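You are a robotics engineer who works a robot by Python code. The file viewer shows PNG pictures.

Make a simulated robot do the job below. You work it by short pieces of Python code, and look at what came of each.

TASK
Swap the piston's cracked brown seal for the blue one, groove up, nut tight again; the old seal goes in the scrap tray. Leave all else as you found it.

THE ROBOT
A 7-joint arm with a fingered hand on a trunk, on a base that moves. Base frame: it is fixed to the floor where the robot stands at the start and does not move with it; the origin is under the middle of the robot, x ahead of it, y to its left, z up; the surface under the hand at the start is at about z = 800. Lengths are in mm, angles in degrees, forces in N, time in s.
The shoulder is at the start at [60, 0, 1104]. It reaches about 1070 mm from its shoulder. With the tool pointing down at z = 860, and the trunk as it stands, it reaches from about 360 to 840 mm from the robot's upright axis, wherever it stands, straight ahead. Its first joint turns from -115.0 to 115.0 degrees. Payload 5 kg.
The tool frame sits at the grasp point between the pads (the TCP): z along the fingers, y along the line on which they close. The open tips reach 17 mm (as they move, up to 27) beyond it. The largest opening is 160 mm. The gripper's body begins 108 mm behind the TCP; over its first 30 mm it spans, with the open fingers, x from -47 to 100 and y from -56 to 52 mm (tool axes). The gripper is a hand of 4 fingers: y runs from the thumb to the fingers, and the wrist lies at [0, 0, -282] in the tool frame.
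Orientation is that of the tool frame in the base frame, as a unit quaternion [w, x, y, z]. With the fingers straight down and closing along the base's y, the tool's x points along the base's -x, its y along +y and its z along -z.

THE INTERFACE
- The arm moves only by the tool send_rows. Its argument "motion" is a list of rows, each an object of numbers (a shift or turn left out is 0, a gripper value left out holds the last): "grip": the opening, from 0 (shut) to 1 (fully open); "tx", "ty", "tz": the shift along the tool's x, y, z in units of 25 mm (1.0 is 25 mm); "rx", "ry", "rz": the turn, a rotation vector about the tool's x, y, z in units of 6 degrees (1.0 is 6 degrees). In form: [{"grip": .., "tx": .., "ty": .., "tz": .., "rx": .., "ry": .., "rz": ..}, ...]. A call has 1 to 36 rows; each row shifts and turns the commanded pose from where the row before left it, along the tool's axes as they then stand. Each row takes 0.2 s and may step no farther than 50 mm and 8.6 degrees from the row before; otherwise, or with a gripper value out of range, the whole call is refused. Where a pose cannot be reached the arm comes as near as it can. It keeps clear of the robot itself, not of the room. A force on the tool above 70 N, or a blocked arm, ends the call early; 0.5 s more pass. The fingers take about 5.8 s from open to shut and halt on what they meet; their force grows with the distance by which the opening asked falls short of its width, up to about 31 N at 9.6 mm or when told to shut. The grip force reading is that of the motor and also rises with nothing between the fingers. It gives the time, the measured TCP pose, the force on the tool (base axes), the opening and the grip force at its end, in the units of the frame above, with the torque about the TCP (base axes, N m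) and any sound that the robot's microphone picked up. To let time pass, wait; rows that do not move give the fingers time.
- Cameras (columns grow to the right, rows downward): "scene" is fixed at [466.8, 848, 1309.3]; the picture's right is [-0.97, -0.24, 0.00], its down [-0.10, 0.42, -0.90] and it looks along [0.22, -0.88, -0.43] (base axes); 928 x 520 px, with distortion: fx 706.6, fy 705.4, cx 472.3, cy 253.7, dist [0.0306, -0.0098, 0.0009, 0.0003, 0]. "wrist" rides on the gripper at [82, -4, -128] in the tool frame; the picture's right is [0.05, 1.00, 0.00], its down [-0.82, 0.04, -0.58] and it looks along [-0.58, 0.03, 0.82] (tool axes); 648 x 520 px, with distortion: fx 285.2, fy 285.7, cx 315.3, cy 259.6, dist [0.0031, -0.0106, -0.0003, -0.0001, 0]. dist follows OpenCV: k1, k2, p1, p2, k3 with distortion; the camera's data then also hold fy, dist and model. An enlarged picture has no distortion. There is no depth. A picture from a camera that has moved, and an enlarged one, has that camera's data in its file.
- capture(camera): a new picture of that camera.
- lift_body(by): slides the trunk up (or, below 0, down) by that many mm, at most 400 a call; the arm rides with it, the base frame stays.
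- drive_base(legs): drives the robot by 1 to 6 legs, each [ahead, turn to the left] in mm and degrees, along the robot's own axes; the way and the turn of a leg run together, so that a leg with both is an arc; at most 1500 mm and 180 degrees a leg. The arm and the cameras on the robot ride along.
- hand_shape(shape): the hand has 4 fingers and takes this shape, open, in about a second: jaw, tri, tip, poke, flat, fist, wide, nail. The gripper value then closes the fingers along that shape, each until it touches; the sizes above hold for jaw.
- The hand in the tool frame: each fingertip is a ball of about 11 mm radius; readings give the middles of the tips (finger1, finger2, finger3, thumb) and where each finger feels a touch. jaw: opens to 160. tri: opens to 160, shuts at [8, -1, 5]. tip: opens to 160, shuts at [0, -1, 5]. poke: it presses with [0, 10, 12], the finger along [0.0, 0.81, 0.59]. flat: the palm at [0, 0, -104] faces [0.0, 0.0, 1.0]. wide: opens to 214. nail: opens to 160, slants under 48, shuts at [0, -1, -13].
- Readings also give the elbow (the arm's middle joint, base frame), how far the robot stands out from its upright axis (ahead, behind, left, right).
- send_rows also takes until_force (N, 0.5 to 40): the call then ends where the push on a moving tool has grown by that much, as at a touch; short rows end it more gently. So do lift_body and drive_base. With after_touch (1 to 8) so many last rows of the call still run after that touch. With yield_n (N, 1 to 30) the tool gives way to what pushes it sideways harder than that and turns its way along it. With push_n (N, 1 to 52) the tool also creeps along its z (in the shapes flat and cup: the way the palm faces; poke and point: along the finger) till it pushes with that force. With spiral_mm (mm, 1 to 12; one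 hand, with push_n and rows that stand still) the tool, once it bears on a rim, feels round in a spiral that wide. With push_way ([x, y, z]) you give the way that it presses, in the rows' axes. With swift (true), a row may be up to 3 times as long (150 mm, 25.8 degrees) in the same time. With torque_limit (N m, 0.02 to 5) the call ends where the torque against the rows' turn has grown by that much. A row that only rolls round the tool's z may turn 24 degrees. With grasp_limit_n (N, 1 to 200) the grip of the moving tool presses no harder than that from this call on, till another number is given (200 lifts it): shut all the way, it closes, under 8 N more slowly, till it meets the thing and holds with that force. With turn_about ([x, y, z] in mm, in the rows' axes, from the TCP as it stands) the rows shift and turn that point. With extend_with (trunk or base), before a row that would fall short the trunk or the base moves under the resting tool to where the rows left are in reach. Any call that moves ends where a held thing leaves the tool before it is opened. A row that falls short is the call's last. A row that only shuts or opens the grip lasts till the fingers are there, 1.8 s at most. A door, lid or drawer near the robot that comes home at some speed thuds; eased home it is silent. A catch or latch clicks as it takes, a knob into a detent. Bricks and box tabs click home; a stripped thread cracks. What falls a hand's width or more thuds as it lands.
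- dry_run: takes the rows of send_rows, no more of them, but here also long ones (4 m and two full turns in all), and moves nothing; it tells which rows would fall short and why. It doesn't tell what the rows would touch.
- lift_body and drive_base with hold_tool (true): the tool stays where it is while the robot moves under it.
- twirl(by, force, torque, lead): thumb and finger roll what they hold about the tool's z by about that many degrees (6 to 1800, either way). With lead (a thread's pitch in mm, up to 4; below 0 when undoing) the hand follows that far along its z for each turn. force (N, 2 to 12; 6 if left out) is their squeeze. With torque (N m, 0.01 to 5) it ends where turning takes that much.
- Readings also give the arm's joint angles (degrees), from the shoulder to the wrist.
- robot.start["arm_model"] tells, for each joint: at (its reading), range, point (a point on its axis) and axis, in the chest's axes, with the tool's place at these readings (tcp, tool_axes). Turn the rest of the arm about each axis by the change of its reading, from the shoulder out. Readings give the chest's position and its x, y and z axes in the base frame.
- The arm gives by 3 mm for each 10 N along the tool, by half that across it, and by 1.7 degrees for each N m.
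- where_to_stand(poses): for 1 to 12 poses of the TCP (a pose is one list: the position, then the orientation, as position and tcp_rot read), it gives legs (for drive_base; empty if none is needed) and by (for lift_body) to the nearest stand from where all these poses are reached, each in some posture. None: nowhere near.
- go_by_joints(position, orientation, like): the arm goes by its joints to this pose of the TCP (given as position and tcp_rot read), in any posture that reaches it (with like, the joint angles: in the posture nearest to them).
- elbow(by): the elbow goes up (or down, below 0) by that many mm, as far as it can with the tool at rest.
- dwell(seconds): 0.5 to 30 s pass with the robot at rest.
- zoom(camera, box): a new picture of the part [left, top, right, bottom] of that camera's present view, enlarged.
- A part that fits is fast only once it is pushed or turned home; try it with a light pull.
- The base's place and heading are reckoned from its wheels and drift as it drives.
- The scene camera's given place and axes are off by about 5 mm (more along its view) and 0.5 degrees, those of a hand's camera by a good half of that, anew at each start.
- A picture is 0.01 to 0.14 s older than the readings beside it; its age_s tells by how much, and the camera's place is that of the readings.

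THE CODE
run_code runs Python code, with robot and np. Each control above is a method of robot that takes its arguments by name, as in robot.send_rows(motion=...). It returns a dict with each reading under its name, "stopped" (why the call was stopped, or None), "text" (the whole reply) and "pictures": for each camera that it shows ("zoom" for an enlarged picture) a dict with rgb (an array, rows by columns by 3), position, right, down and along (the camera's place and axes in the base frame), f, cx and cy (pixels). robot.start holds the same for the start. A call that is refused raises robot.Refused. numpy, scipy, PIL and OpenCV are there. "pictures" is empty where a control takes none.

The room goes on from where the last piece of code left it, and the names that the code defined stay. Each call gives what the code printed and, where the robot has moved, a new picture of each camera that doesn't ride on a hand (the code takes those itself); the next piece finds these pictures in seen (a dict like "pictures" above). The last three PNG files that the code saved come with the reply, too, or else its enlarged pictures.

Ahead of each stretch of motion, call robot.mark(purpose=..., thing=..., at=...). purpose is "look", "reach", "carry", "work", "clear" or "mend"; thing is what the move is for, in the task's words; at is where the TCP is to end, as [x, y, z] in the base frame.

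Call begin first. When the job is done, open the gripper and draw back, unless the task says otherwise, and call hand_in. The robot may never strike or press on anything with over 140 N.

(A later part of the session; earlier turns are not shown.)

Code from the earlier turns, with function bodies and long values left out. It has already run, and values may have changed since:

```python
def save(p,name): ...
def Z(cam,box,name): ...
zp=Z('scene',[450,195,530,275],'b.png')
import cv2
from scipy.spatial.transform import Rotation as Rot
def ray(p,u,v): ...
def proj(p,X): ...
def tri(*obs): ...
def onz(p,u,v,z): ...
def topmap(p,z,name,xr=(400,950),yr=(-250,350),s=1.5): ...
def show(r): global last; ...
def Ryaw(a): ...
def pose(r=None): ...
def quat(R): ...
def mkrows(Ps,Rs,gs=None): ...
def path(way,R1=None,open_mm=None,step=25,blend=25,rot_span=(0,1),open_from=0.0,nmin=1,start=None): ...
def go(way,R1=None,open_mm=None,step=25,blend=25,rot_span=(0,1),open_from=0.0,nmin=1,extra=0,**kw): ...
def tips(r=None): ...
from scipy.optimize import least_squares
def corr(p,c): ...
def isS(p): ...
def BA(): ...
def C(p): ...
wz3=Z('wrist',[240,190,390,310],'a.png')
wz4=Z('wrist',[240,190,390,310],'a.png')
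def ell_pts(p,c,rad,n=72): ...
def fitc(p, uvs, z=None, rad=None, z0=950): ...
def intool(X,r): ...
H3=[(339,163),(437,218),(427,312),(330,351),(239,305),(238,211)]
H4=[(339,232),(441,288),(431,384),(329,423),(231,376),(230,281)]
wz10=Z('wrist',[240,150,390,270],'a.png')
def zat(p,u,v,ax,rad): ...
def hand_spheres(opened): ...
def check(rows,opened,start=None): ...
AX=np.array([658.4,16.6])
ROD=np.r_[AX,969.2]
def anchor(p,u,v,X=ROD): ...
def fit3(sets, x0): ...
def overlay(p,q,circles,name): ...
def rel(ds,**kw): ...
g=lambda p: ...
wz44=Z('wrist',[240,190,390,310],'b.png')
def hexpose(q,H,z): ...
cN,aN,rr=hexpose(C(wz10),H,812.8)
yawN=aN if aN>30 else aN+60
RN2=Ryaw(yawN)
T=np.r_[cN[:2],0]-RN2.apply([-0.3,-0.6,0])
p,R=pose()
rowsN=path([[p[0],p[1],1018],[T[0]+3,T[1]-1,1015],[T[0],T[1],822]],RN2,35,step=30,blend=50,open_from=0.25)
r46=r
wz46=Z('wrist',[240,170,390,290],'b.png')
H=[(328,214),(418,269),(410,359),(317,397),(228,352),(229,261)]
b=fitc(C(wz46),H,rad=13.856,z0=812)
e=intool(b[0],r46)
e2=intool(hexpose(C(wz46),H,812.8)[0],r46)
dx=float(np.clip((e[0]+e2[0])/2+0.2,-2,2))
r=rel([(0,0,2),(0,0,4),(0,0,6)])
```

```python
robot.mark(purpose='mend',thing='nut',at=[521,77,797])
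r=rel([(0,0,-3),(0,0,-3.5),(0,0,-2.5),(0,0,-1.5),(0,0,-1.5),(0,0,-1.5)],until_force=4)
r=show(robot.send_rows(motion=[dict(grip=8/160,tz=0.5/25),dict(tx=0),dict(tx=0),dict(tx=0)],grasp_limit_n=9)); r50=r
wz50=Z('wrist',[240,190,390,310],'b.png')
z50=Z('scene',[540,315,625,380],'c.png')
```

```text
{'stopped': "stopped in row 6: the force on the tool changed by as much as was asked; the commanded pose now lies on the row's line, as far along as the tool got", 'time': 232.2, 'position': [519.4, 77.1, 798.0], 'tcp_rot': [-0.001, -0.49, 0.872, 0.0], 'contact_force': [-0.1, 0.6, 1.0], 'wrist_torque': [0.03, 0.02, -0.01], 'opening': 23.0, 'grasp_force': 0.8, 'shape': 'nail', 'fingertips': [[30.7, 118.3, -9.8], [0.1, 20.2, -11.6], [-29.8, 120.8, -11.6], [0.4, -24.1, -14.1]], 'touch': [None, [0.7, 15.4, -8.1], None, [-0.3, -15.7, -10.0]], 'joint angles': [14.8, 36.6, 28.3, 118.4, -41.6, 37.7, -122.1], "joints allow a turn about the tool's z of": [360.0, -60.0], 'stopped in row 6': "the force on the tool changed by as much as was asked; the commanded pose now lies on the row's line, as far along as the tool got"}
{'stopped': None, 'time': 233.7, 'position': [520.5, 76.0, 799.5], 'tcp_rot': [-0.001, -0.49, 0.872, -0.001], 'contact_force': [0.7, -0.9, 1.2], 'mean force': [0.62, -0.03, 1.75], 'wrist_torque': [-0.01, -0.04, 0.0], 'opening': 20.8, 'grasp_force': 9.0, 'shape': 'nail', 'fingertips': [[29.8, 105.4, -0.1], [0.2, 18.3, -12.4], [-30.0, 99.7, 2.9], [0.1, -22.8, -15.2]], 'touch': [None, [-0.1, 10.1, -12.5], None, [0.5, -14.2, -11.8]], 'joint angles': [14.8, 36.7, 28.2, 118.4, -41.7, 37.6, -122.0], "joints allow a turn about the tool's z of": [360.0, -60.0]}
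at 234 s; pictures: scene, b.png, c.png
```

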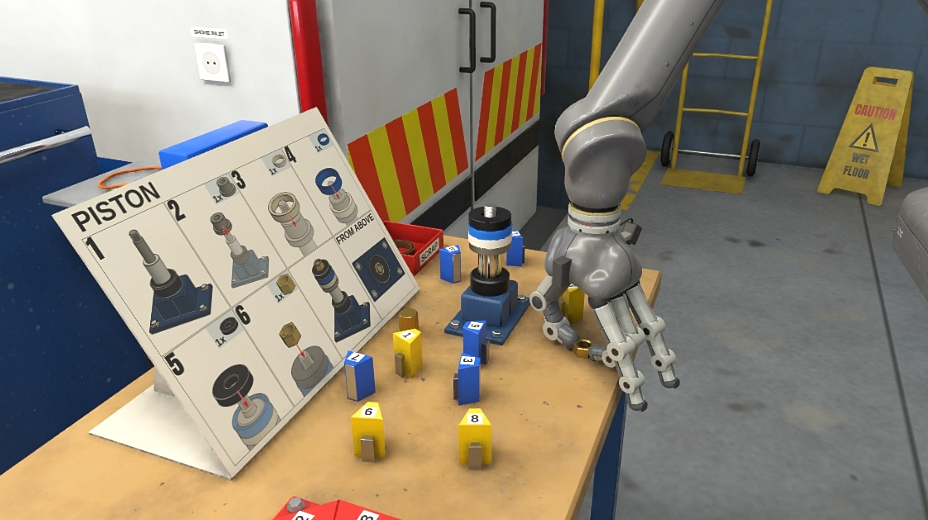

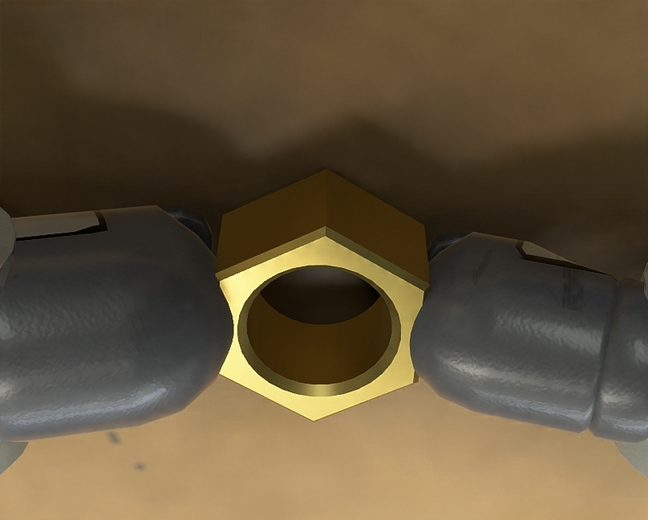

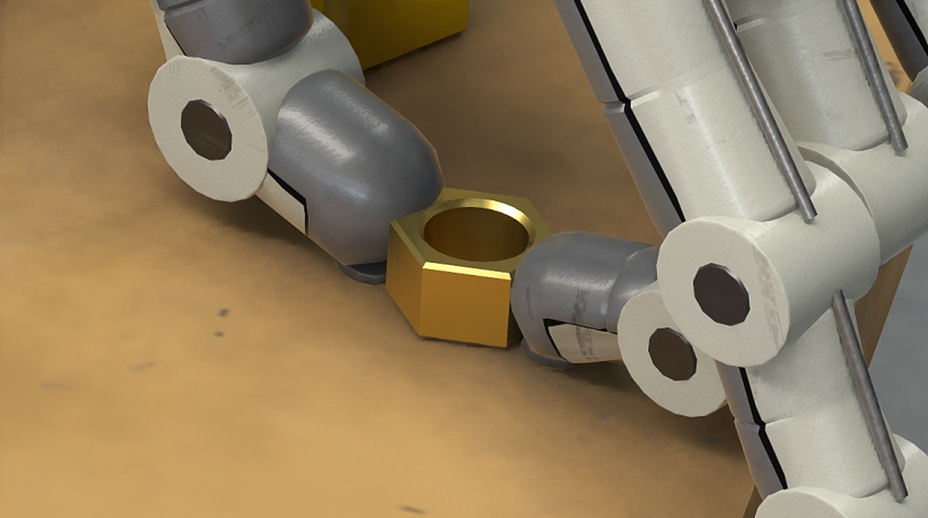

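```python
robot.mark(purpose='carry',thing='nut',at=[658,17,965])
r=rel([(0,0,2),(0,0,5),(0,0,8)]); r51=r
wz51=Z('wrist',[240,190,390,310],'a.png')
sh=cv2.phaseCorrelate(*[cv2.cvtColor(q['rgb'],cv2.COLOR_RGB2GRAY).astype(np.float32)[215:430,230:410] for q in(wz50,wz51)]); print(sh)
if r['stopped'] is None and r['grasp_force']>7 and np.hypot(*sh[0])<14:
    p,R=pose(); T=np.r_[AX,0]-RN2.apply([-0.2,-1.0,0]); print(T)
    rows=path([[p[0],p[1],900],[535,70,1000],[T[0],T[1],1000],[T[0],T[1],974]],RN2,step=24,blend=35)
    r=show(robot.send_rows(motion=rows)); r52=r
    wz52=Z('wrist',[240,190,390,310],'b.png')
    z52=Z('scene',[455,178,525,238],'c.png')
```

```text
{'stopped': None, 'time': 234.8, 'position': [520.5, 74.1, 811.4], 'tcp_rot': [-0.001, -0.49, 0.872, -0.001], 'contact_force': [0.8, 1.0, -0.1], 'wrist_torque': [-0.01, 0.0, -0.03], 'opening': 20.8, 'grasp_force': 9.0, 'shape': 'nail', 'fingertips': [[30.2, 95.0, 5.0], [0.2, 18.3, -12.4], [-30.0, 99.7, 2.9], [-0.6, -22.5, -13.6]], 'touch': [None, [0.1, 11.6, -13.4], None, [0.2, -13.3, -15.2]], 'joint angles': [16.1, 35.0, 29.6, 118.5, -40.7, 39.5, -123.9], "joints allow a turn about the tool's z of": [360.0, -60.0]}
((-0.06885572299648857, -0.29628807252774436), 0.7974522321803089)
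[657.43982508  16.94360461   0.        ]
{'stopped': None, 'time': 238.8, 'position': [657.0, 19.1, 977.0], 'tcp_rot': [0.002, -0.494, 0.869, 0.001], 'contact_force': [-1.0, -0.5, 0.0], 'wrist_torque': [0.01, 0.0, 0.0], 'opening': 20.8, 'grasp_force': 8.9, 'shape': 'nail', 'fingertips': [[30.2, 95.0, 5.0], [0.2, 18.3, -12.4], [-30.0, 99.7, 2.9], [-0.6, -22.5, -13.6]], 'touch': [None, [0.0, 11.2, -13.1], None, [-0.2, -13.2, -14.3]], 'joint angles': [22.0, 35.2, 34.0, 87.8, -41.9, 74.7, -153.5], "joints allow a turn about the tool's z of": [360.0, -20.0]}
at 239 s; pictures: scene, a.png, b.png, c.png
```

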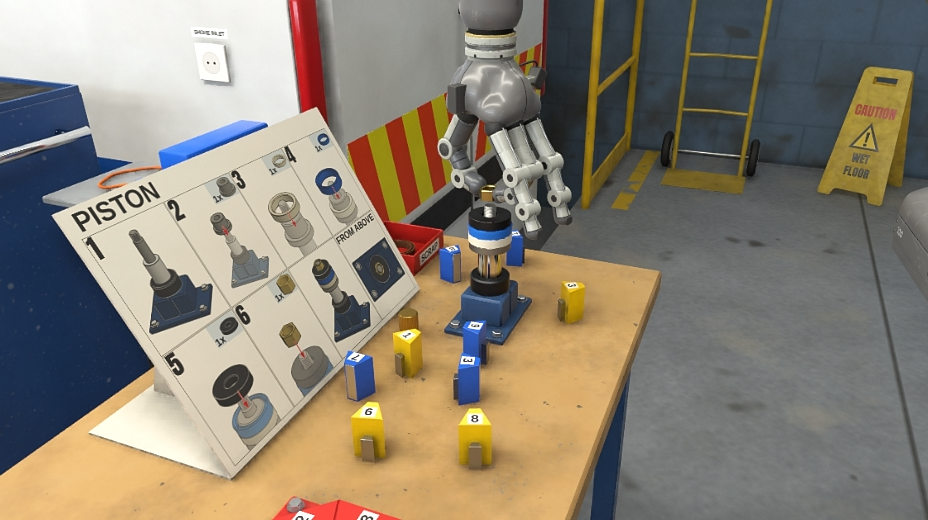

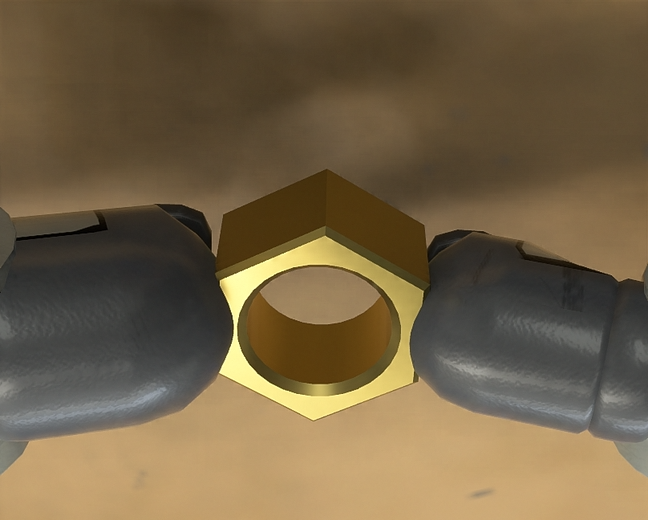

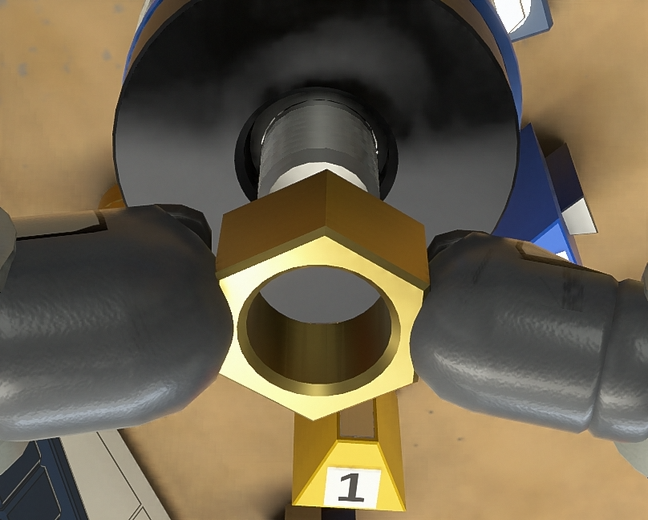

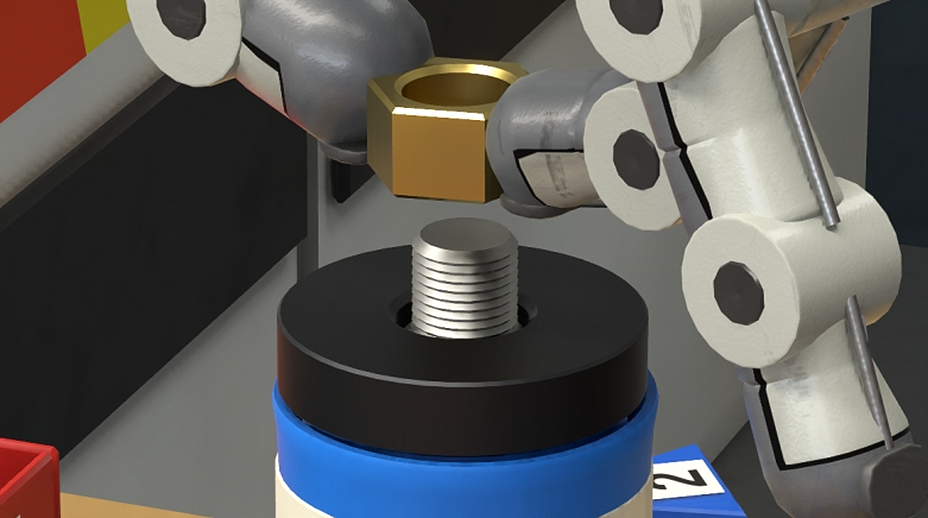

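```python
p,R=pose(r52)
print(fitc(C(wz44),[(330,318),(270,365),(392,366),(331,414)],z=969.2))
qs3=anchor(z52,465,234)
qw=anchor(wz52,319,162,ROD+6.85*R.apply([1,0,0]))
X,e=tri((qw,319,331),(qs3,456,85)); print(X,e,AX-X[:2])
def fitnut(obs,x0):
    def res(x):
        Rn=Rot.from_rotvec(np.radians([x[3],x[4],0]))*Rot.from_euler('z',x[5],degrees=True); out=[]
        for q,k,h,u,v in obs:
            P=x[:3]+Rn.apply([0,0,h] if k is None else [13.8*np.cos(np.radians(60*k)),13.8*np.sin(np.radians(60*k)),h])
            out.append((proj(q,P)[0]-[u,v])*((P-q['position'])@q['along'])/q['f'])
        return np.concatenate(out)
    s=least_squares(res,x0); print(s.x.round(2),s.fun.round(2)); return s.x
# corner k=0 points along the tool's -x (base 59 degrees)
x=fitnut([(qw,None,0,319,331),(qw,3,-0.7,326,226),(qw,3,-13,327,169),(qw,0,-0.7,314,421),(qw,2,-0.7,429,282),(qw,4,-0.7,216,274),(qw,2,-13,424,221),(qw,4,-13,222,213),
  (qs3,None,0,456,85),(qs3,0,-0.7,392,113),(qs3,0,-13,393,195),(qs3,1,-0.7,487,121),(qs3,1,-13,484,202),(qs3,5,-0.7,367,82),(qs3,5,-13,368,162)],[659,19,991,0,0,59]); print(AX-x[:2])
```

```text
(array([658.66,  16.3 , 969.2 ]), np.float64(6.73), np.float64(0.0))
[659.2  18.4 993.3] [0.4, 0.4] [-0.8 -1.8]
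[6.5900e+02 1.8390e+01 9.9318e+02 5.6000e-01 1.6000e-01 5.9100e+01] [-0.11  0.08 -0.13 -0.07 -0.18  0.13 -0.22 -0.14 -0.09  0.17 -0.22 -0.12
 -0.26  0.58  0.03  0.32  0.53  0.29  0.3   0.21  0.14 -0.28 -0.21  0.25
  0.14 -0.06  0.34  0.21  0.2  -0.12]
[-0.59618569 -1.78921705]
at 239 s; pictures: none, as the robot has not moved
```

```python
r=rel([(0,-1.0,-2),(0,-0.8,-3),(0,0,-2.5),(0,0,-1.5)],until_force=2.5); r53=r
wz53=Z('wrist',[240,190,390,310],'b.png')
z53=Z('scene',[455,178,525,238],'c.png')
```

```text
{'stopped': None, 'time': 240.1, 'position': [657.2, 16.0, 967.5], 'tcp_rot': [0.002, -0.494, 0.869, 0.001], 'contact_force': [0.2, -0.2, -0.2], 'wrist_torque': [0.04, -0.01, -0.02], 'opening': 20.8, 'grasp_force': 9.2, 'shape': 'nail', 'fingertips': [[30.2, 95.0, 5.0], [0.2, 18.3, -12.4], [-30.0, 99.7, 2.9], [0.3, -24.5, -14.1]], 'touch': [None, [-0.2, 10.9, -13.2], None, [-0.4, -13.2, -15.3]], 'joint angles': [22.3, 35.7, 33.8, 88.6, -41.7, 73.1, -152.9], "joints allow a turn about the tool's z of": [360.0, -20.0]}
at 240 s; pictures: scene, b.png, c.png
```

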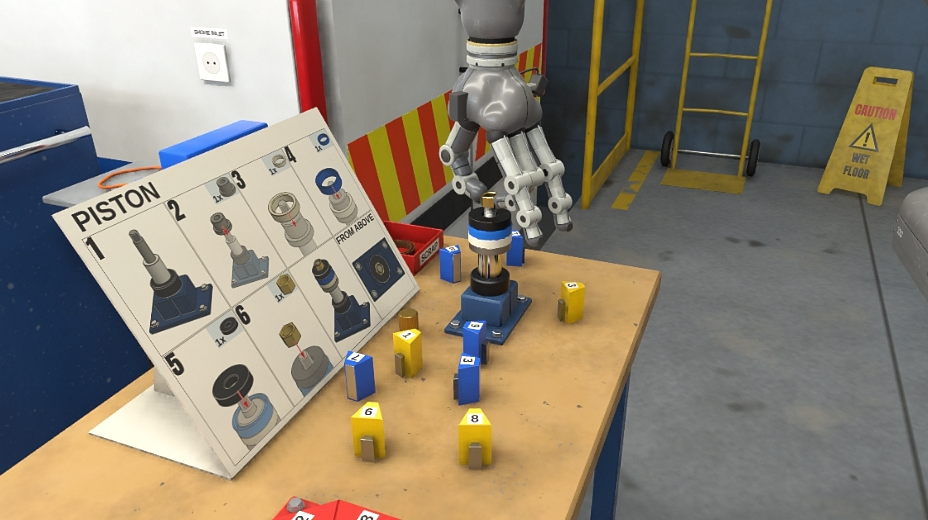

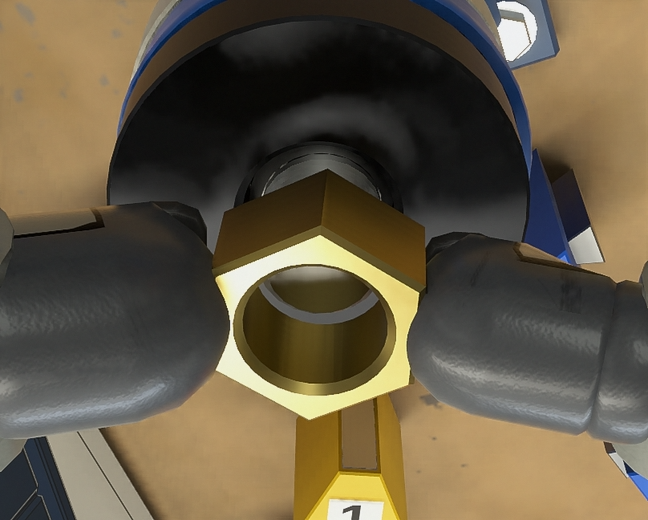

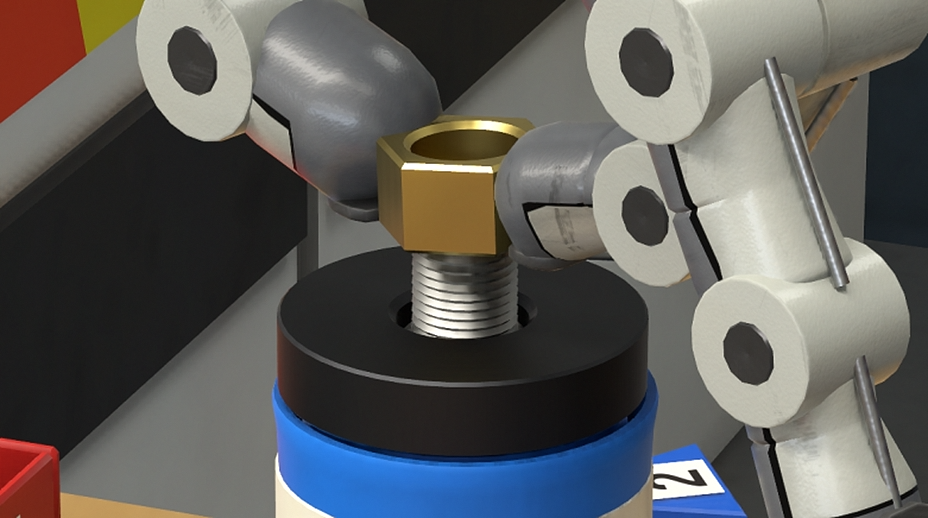

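```python
p,R=pose(r53)
qw=anchor(wz53,319,313,ROD-[0,0,1]-7.8*R.apply([1,0,0])); X,e=tri((qw,315,330),(qs3,466,141)); print(X,e,AX-X[:2])
r=rel([(0,0,-1.1)]*8,until_force=2.5); r54=r; print(r['text'])
wz54=Z('wrist',[240,190,390,310],'b.png')
z54=Z('scene',[455,178,525,238],'c.png')
```

```text
[658.6  15.4 983.6] [0.0, 0.0] [-0.2  1.2]
{'stopped': "stopped in row 6: the force on the tool changed by as much as was asked; the commanded pose now lies on the row's line, as far along as the tool got", 'time': 241.7, 'position': [657.1, 17.1, 963.2], 'tcp_rot': [0.002, -0.494, 0.869, 0.001], 'contact_force': [0.5, 1.4, -0.5], 'wrist_torque': [0.01, 0.0, -0.01], 'opening': 20.9, 'grasp_force': 9.3, 'shape': 'nail', 'fingertips': [[30.2, 95.0, 5.0], [0.3, 18.7, -14.6], [-30.0, 99.7, 2.9], [0.3, -24.5, -14.1]], 'touch': [None, [0.0, 11.9, -11.9], None, [0.3, -13.5, -14.9]], 'joint angles': [22.2, 36.0, 33.7, 88.7, -41.8, 72.7, -152.7], "joints allow a turn about the tool's z of": [360.0, -20.0], 'stopped in row 6': "the force on the tool changed by as much as was asked; the commanded pose now lies on the row's line, as far along as the tool got"}
time: 241.7
position: [657.1, 17.1, 963.2]
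tcp_rot: [0.002, -0.494, 0.869, 0.001]
contact_force: [0.5, 1.4, -0.5]
wrist_torque: [0.01, 0.0, -0.01]
opening: 20.9
grasp_force: 9.3
shape: nail
fingertips: [[30.2, 95.0, 5.0], [0.3, 18.7, -14.6], [-30.0, 99.7, 2.9], [0.3, -24.5, -14.1]]
touch: [-, [0.0, 11.9, -11.9], -, [0.3, -13.5, -14.9]]
joint angles: [22.2, 36.0, 33.7, 88.7, -41.8, 72.7, -152.7]
elbow: [304.3, -73.9, 1398.9]
joints allow a turn about the tool's z of: [360.0, -20.0]
trunk travel left (down, up): [-713.0, 277.0]
robot x, y, heading: [-0.9, -3.2, -0.2]
stands out: [742.0, 302.0, 345.0, 345.0]
chest position: [0.9, 0.2, 1104.7]
chest axes: [[1.0, 0.0, -0.0001], [0.0, 1.0, -0.0001], [0.0001, 0.0001, 1.0]]
stopped in row 6: the force on the tool changed by as much as was asked; the commanded pose now lies on the row's line, as far along as the tool got
at 242 s; pictures: scene, b.png, c.png
```

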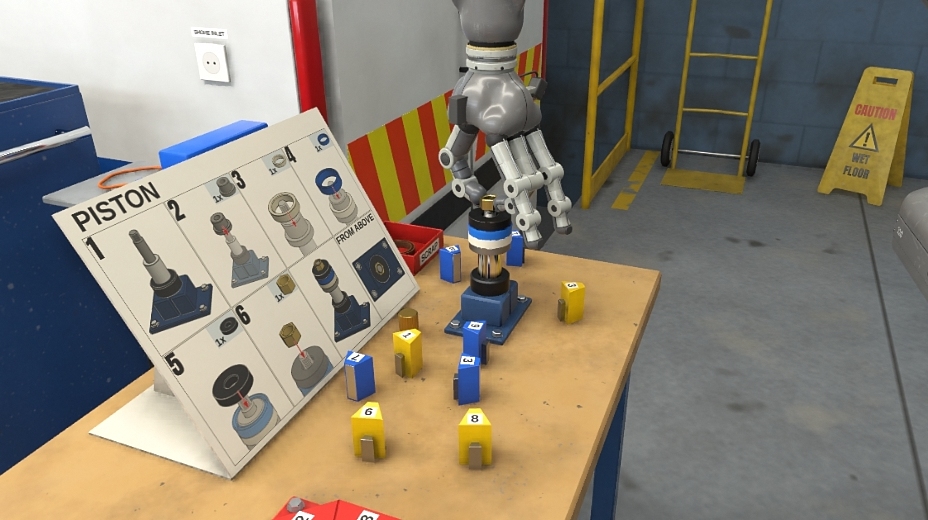

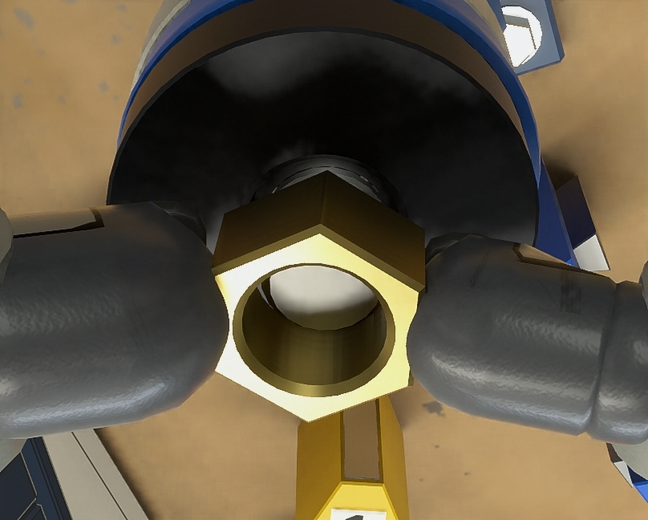

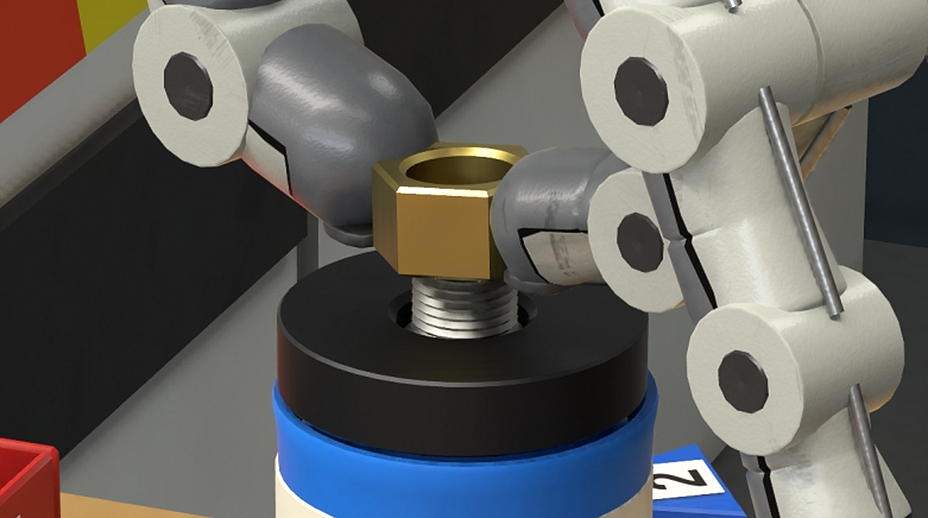

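```python
robot.mark(purpose='work',thing='nut',at=[657,17,954])
rows=[dict(ty=0.6/25,tx=-0.4/25),dict(tx=0),dict(tx=0)]+[dict(rz=7.5/6)]*24
r=show(robot.send_rows(motion=rows,push_n=3,torque_limit=0.4,turn_about=[0,-1.5,0])); r55=r; print(r['text'])
wz55=Z('wrist',[240,190,390,310],'b.png')
z55=Z('scene',[455,178,525,238],'c.png')
```

```text
{'stopped': None, 'time': 247.5, 'position': [658.1, 16.2, 958.8], 'tcp_rot': [-0.001, 0.87, 0.493, 0.002], 'contact_force': [-4.7, 1.1, 1.4], 'wrist_torque': [-0.02, 0.0, 0.03], 'opening': 21.4, 'grasp_force': 9.0, 'shape': 'nail', 'fingertips': [[30.2, 95.0, 5.0], [0.3, 18.0, -14.2], [-30.0, 99.7, 2.9], [0.3, -24.5, -14.1]], 'touch': [None, [-0.4, 10.1, -14.0], None, [0.0, -14.2, -14.0]], 'joint angles': [-3.4, 32.7, -2.8, 88.3, -17.0, 69.3, 11.8], "joints allow a turn about the tool's z of": [250.0, -210.0]}
time: 247.5
position: [658.1, 16.2, 958.8]
tcp_rot: [-0.001, 0.87, 0.493, 0.002]
contact_force: [-4.7, 1.1, 1.4]
wrist_torque: [-0.02, 0.0, 0.03]
opening: 21.4
grasp_force: 9.0
shape: nail
fingertips: [[30.2, 95.0, 5.0], [0.3, 18.0, -14.2], [-30.0, 99.7, 2.9], [0.3, -24.5, -14.1]]
touch: [-, [-0.4, 10.1, -14.0], -, [0.0, -14.2, -14.0]]
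joint angles: [-3.4, 32.7, -2.8, 88.3, -17.0, 69.3, 11.8]
elbow: [303.0, 10.9, 1409.5]
joints allow a turn about the tool's z of: [250.0, -210.0]
trunk travel left (down, up): [-713.0, 277.0]
robot x, y, heading: [-0.9, -3.2, -0.2]
stands out: [772.0, 302.0, 345.0, 345.0]
chest position: [-1.2, 1.2, 1104.4]
chest axes: [[1.0, 0.0, 0.0005], [0.0, 1.0, -0.0003], [-0.0005, 0.0003, 1.0]]
at 247 s; pictures: scene, b.png, c.png
```

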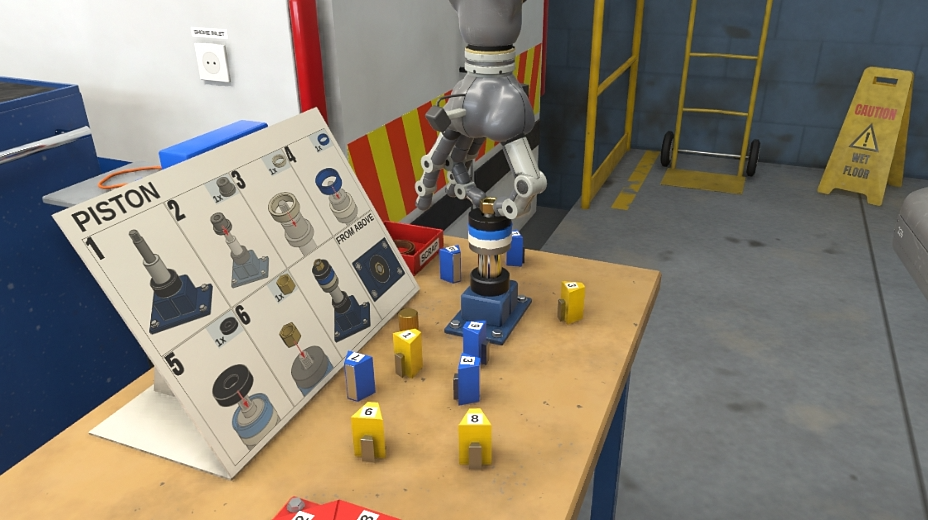

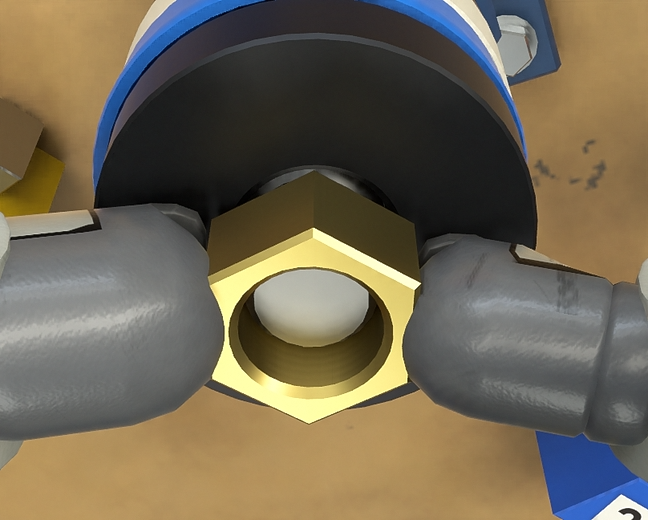

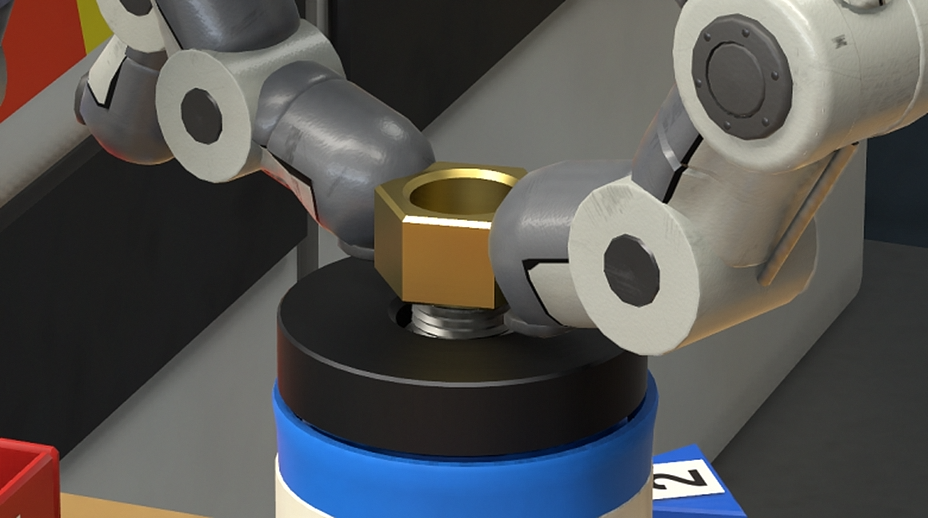

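```python
def nuth(z,u,v):
    q=C(z); q['position']=qs3['position']; o,d=ray(q,u,v); t=((AX-o[:2])@d[:2])/(d[:2]@d[:2]); return (o+t*d).round(2)
print(nuth(z55,466,191),nuth(zp,465,58))
r=rel([(-1.2,0.6,0.4),(0,0,0,30),(0,0,1.4)])
r=show(robot.twirl(by=1440,force=8,torque=1.0,lead=2)); print(r['text']); r56=r
wz56=Z('wrist',[240,190,390,310],'b.png')
z56=Z('scene',[455,178,525,238],'c.png')
```

```text
[658.3   16.58 976.1 ] [658.31  16.58 970.75]
{'stopped': None, 'time': 249.1, 'position': [659.8, 13.7, 959.1], 'tcp_rot': [0.0, 0.869, 0.494, 0.002], 'contact_force': [0.9, 0.5, -0.6], 'wrist_torque': [0.0, -0.01, 0.02], 'opening': 30.0, 'grasp_force': 0.0, 'shape': 'nail', 'fingertips': [[30.1, 120.9, -11.4], [0.1, 25.0, -11.8], [-30.2, 119.0, -9.0], [-0.4, -28.0, -13.5]], 'joint angles': [-3.4, 32.6, -2.8, 88.3, -17.1, 69.3, 11.6], "joints allow a turn about the tool's z of": [250.0, -200.0]}
{'stopped': None, 'time': 316.3, 'position': [658.3, 17.1, 955.5], 'tcp_rot': [0.002, -0.078, 0.997, -0.006], 'contact_force': [-0.1, 0.3, 0.0], 'mean force': [-0.41, 0.37, 0.15], 'wrist_torque': [0.01, 0.02, -0.03], 'opening': 26.1, 'grasp_force': 0.0, 'shape': 'nail', 'fingertips': [[30.1, 95.6, 5.2], [-0.4, 23.4, -11.6], [-30.3, 108.2, -1.2], [-0.1, -27.2, -13.2]], 'touch': [None, [-0.5, 22.1, -2.1], None, None], 'joint angles': [-47.0, 84.1, -101.9, 89.1, 39.1, 126.6, 172.8], 'fingers rolled': 1310.0, 'strokes': 8}
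time: 316.3
position: [658.3, 17.1, 955.5]
tcp_rot: [0.002, -0.078, 0.997, -0.006]
contact_force: [-0.1, 0.3, 0.0]
mean force: [-0.41, 0.37, 0.15]
wrist_torque: [0.01, 0.02, -0.03]
opening: 26.1
grasp_force: 0.0
shape: nail
fingertips: [[30.1, 95.6, 5.2], [-0.4, 23.4, -11.6], [-30.3, 108.2, -1.2], [-0.1, -27.2, -13.2]]
touch: [-, [-0.5, 22.1, -2.1], -, -]
joint angles: [-47.0, 84.1, -101.9, 89.1, 39.1, 126.6, 172.8]
elbow: [351.8, 254.3, 1153.8]
trunk travel left (down, up): [-713.0, 277.0]
robot x, y, heading: [-0.9, -3.2, -0.2]
stands out: [716.0, 302.0, 345.0, 345.0]
chest position: [0.4, 0.6, 1104.1]
chest axes: [[1.0, 0.0, -0.0001], [0.0, 1.0, -0.0001], [0.0001, 0.0001, 1.0]]
fingers rolled: 1310.0
strokes: 8
at 316 s; pictures: scene, b.png, c.png
```

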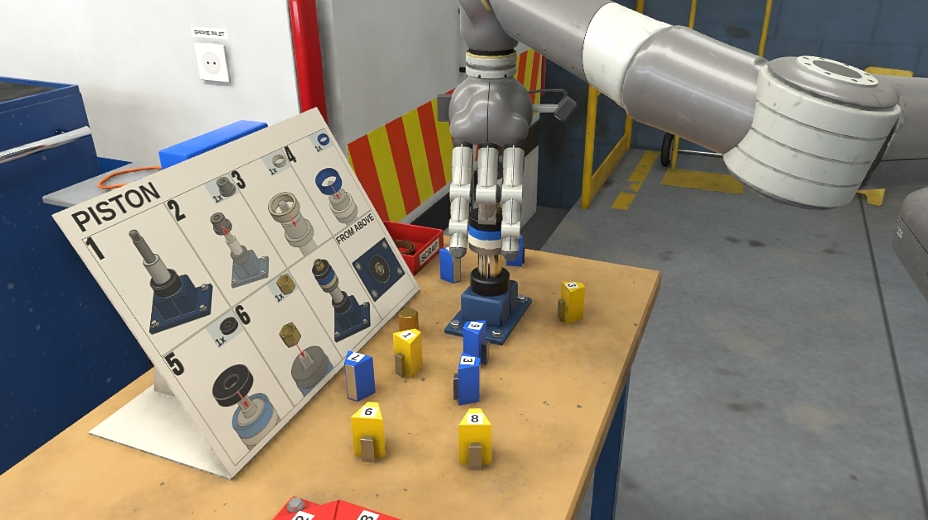

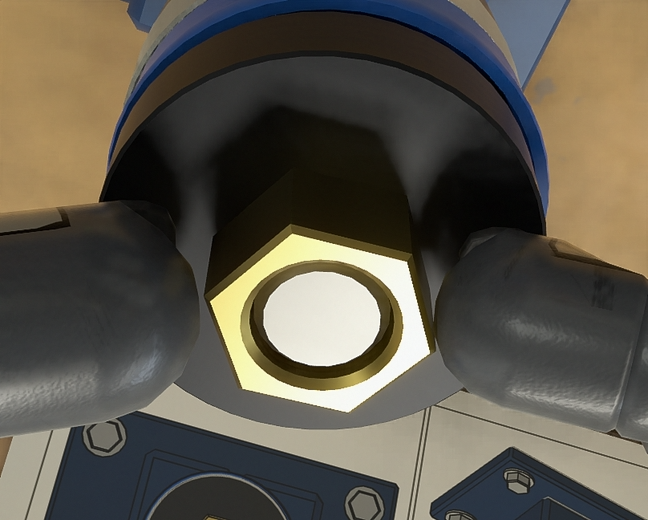

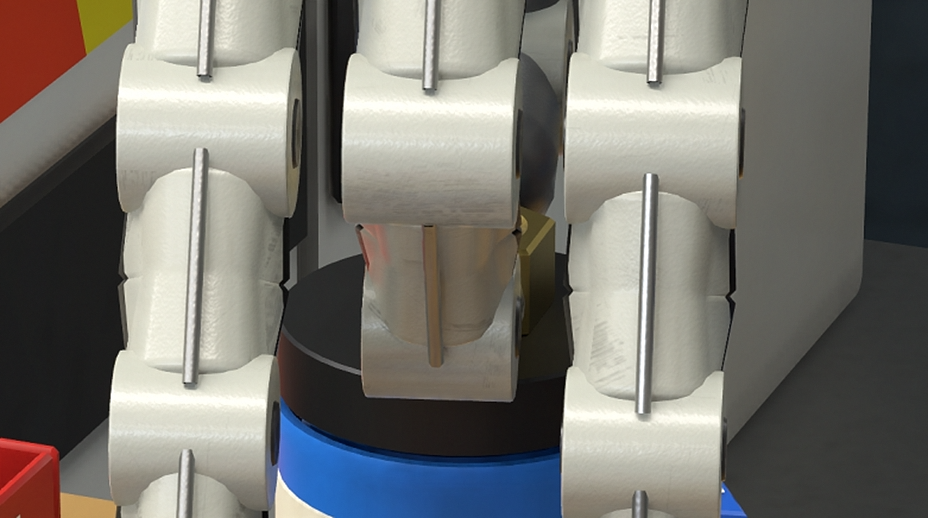

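```python
H=[(292,224),(412,254),(434,352),(349,413),(238,389),(205,295)]
print(hexpose(C(wz56),H,969.8),fitc(C(wz56),H,rad=13.856))
print('start',hexpose(C(wz4),H4,969.8),hexpose(C(wz3),H3,969.8),fitc(C(wz4),H4,rad=13.856))
p,R=pose(); yaw=np.degrees(np.arctan2(*R.apply([0,1,0])[[1,0]]))-90; print(yaw)
for q,Hh,rod in((wz56,H,(322,318)),(wz4,H4,(333,327))):
    c=hexpose(C(q),Hh,969.8)[0]; o,d=ray(C(q),*rod); t=((c[:2]-o[:2])@d[:2])/(d[:2]@d[:2]); print('rod below corners',969.8-(o+t*d)[2])
print(robot.dry_run(motion=[dict(rz=-15/6)]*9)['text'])
```

```text
(array([658.23,  15.7 , 969.8 ]), np.float64(25.7), np.float64(13.78)) (array([658.64,  15.72, 969.26]), np.float64(13.86), np.float64(0.08))
start (array([658.93,  16.95, 969.8 ]), np.float64(21.7), np.float64(13.86)) (array([659.57,  16.85, 969.8 ]), np.float64(21.9), np.float64(13.89)) (array([658.72,  16.88, 970.03]), np.float64(13.86), np.float64(0.08))
8.945739748487128
rod below corners 1.1465312912592935
rod below corners 1.2675939529814286
every row is in reach
fingertips at the last pose, as now bent (base frame): [[626.0, -77.0, 950.0], [644.0, -1.0, 967.0], [570.0, -53.0, 955.0], [673.0, 39.0, 968.0]]
at 316 s; pictures: scene
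```

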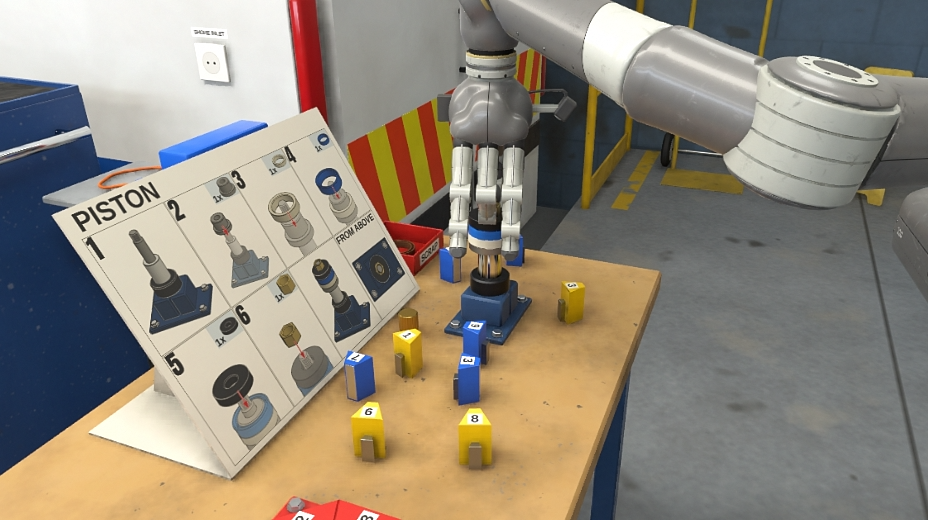

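```python
robot.mark(purpose='work',thing='nut',at=[658,17,956])
r=show(robot.send_rows(motion=[dict(grip=34/160,tz=-1.0/25)]+[dict(rz=-76.8/6/7)]*7+[dict(tx=0)])); r57=r
wz57=Z('wrist',[240,190,390,310],'a.png')
r=show(robot.send_rows(motion=[dict(grip=0),dict(tx=0),dict(tx=0)],grasp_limit_n=200))
r=show(robot.send_rows(motion=[dict(rz=3/6)]*7+[dict(tx=0)]*2,torque_limit=0.9)); r58=r
wz58=Z('wrist',[240,190,390,310],'b.png')
z58=Z('scene',[450,195,530,275],'c.png')
```

```text
{'stopped': None, 'time': 318.5, 'position': [656.7, 16.6, 957.0], 'tcp_rot': [-0.002, -0.681, 0.732, -0.004], 'contact_force': [0.2, -0.7, 0.5], 'wrist_torque': [0.0, -0.02, -0.01], 'opening': 33.9, 'grasp_force': 0.1, 'shape': 'nail', 'fingertips': [[29.6, 125.7, -14.4], [0.5, 27.9, -11.5], [-29.7, 122.4, -12.8], [0.3, -29.7, -14.6]], 'joint angles': [-48.3, 70.4, -88.6, 89.3, 35.9, 107.4, 109.4], "joints allow a turn about the tool's z of": [100.0, -340.0]}
{'stopped': None, 'time': 320.4, 'position': [656.9, 16.5, 956.7], 'tcp_rot': [-0.002, -0.68, 0.733, -0.002], 'contact_force': [-0.6, -0.9, -0.8], 'mean force': [-0.58, -0.07, 0.14], 'wrist_torque': [0.0, 0.13, 0.03], 'opening': 17.1, 'grasp_force': 30.7, 'shape': 'nail', 'fingertips': [[29.9, 102.8, 1.2], [0.0, 18.3, -12.3], [-30.3, 105.3, -0.2], [0.4, -22.8, -15.2]], 'touch': [None, [-0.6, 10.7, -10.6], None, [-0.1, -12.8, -15.7]], 'joint angles': [-48.2, 70.4, -88.5, 89.1, 35.8, 107.6, 109.5], "joints allow a turn about the tool's z of": [100.0, -340.0]}
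{'stopped': None, 'time': 322.3, 'position': [656.4, 17.1, 956.5], 'tcp_rot': [-0.001, -0.539, 0.842, -0.005], 'contact_force': [-4.0, -1.2, 0.3], 'mean force': [-3.71, -1.46, -0.02], 'wrist_torque': [0.06, 0.08, 0.16], 'opening': 17.1, 'grasp_force': 30.9, 'shape': 'nail', 'fingertips': [[29.4, 100.3, 2.6], [0.0, 18.3, -12.3], [-29.1, 102.8, 2.7], [0.2, -21.9, -15.4]], 'touch': [None, [-1.3, 10.8, -7.9], None, [0.4, -12.7, -14.3]], 'joint angles': [-48.2, 74.4, -92.4, 89.0, 37.2, 112.6, 126.5], "joints allow a turn about the tool's z of": [80.0, -360.0]}
at 322 s; pictures: scene, a.png, b.png, c.png
```

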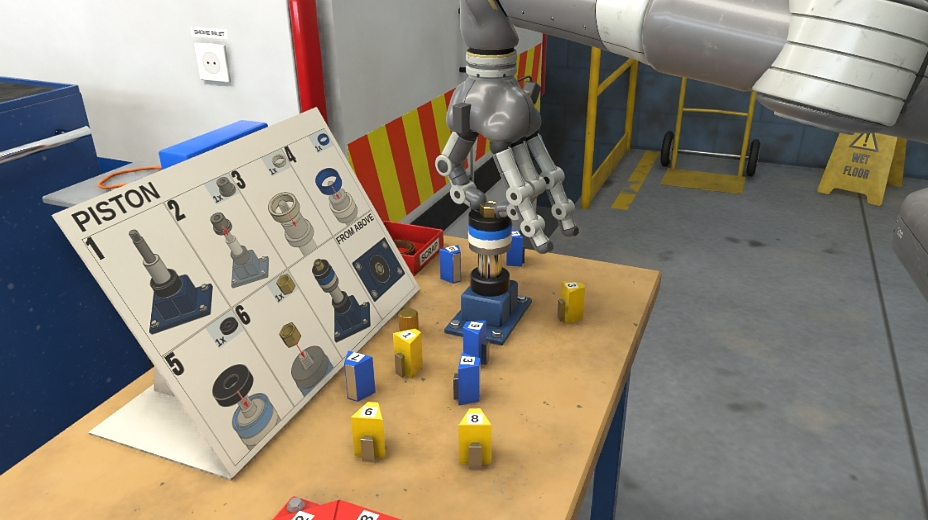

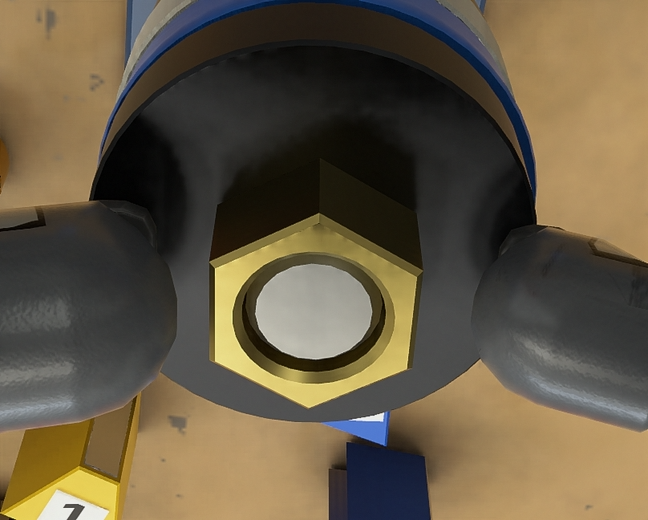

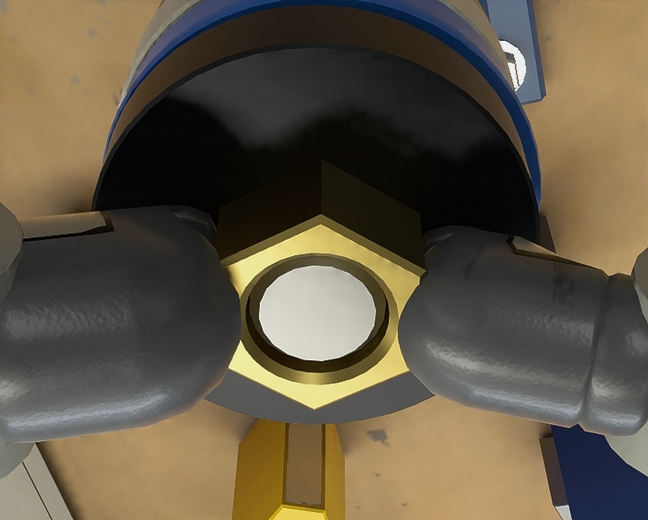

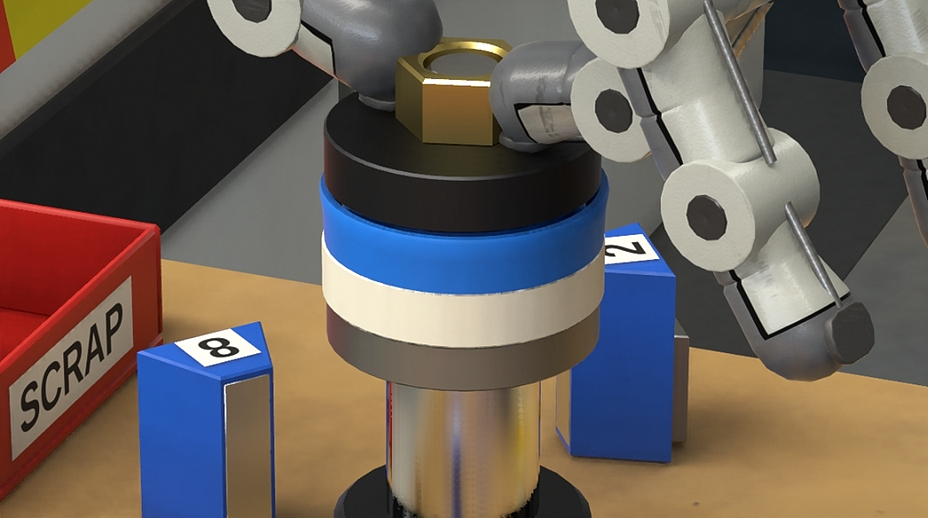

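```python
p,R=pose(); t=R.inv().apply([-0.5,-0.2,0])/25
r=show(robot.send_rows(motion=[dict(rz=3/6,tx=float(t[0]),ty=float(t[1]))]+[dict(rz=3/6)]*11+[dict(tx=0)]*2,torque_limit=0.7)); r59=r; print(r['text'])
wz59=Z('wrist',[240,190,390,310],'b.png')
z59=Z('scene',[450,195,530,275],'c.png')
```

```text
{'stopped': None, 'time': 326.0, 'position': [656.1, 17.2, 956.7], 'tcp_rot': [0.0, -0.256, 0.967, -0.001], 'contact_force': [-2.9, 0.6, 3.2], 'mean force': [-2.32, 0.47, 2.92], 'wrist_torque': [0.12, 0.21, 0.6], 'opening': 17.0, 'grasp_force': 31.0, 'shape': 'nail', 'fingertips': [[29.4, 100.3, 2.6], [0.4, 19.3, -12.0], [-29.1, 102.8, 2.7], [0.2, -23.1, -13.5]], 'touch': [None, [-5.4, 10.8, -4.6], None, [0.5, -13.8, -12.5]], 'joint angles': [-47.5, 80.7, -98.8, 89.2, 38.6, 122.2, 155.0], "joints allow a turn about the tool's z of": [40.0, -360.0]}
time: 326.0
position: [656.1, 17.2, 956.7]
tcp_rot: [0.0, -0.256, 0.967, -0.001]
contact_force: [-2.9, 0.6, 3.2]
mean force: [-2.32, 0.47, 2.92]
wrist_torque: [0.12, 0.21, 0.6]
opening: 17.0
grasp_force: 31.0
shape: nail
fingertips: [[29.4, 100.3, 2.6], [0.4, 19.3, -12.0], [-29.1, 102.8, 2.7], [0.2, -23.1, -13.5]]
touch: [-, [-5.4, 10.8, -4.6], -, [0.5, -13.8, -12.5]]
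joint angles: [-47.5, 80.7, -98.8, 89.2, 38.6, 122.2, 155.0]
elbow: [345.9, 253.5, 1173.2]
joints allow a turn about the tool's z of: [40.0, -360.0]
trunk travel left (down, up): [-713.0, 277.0]
robot x, y, heading: [-0.9, -3.2, -0.2]
stands out: [715.0, 302.0, 345.0, 345.0]
chest position: [0.1, 0.7, 1103.7]
chest axes: [[1.0, 0.0, 0.0003], [0.0, 1.0, -0.0002], [-0.0003, 0.0002, 1.0]]
at 326 s; pictures: scene, b.png, c.png
```

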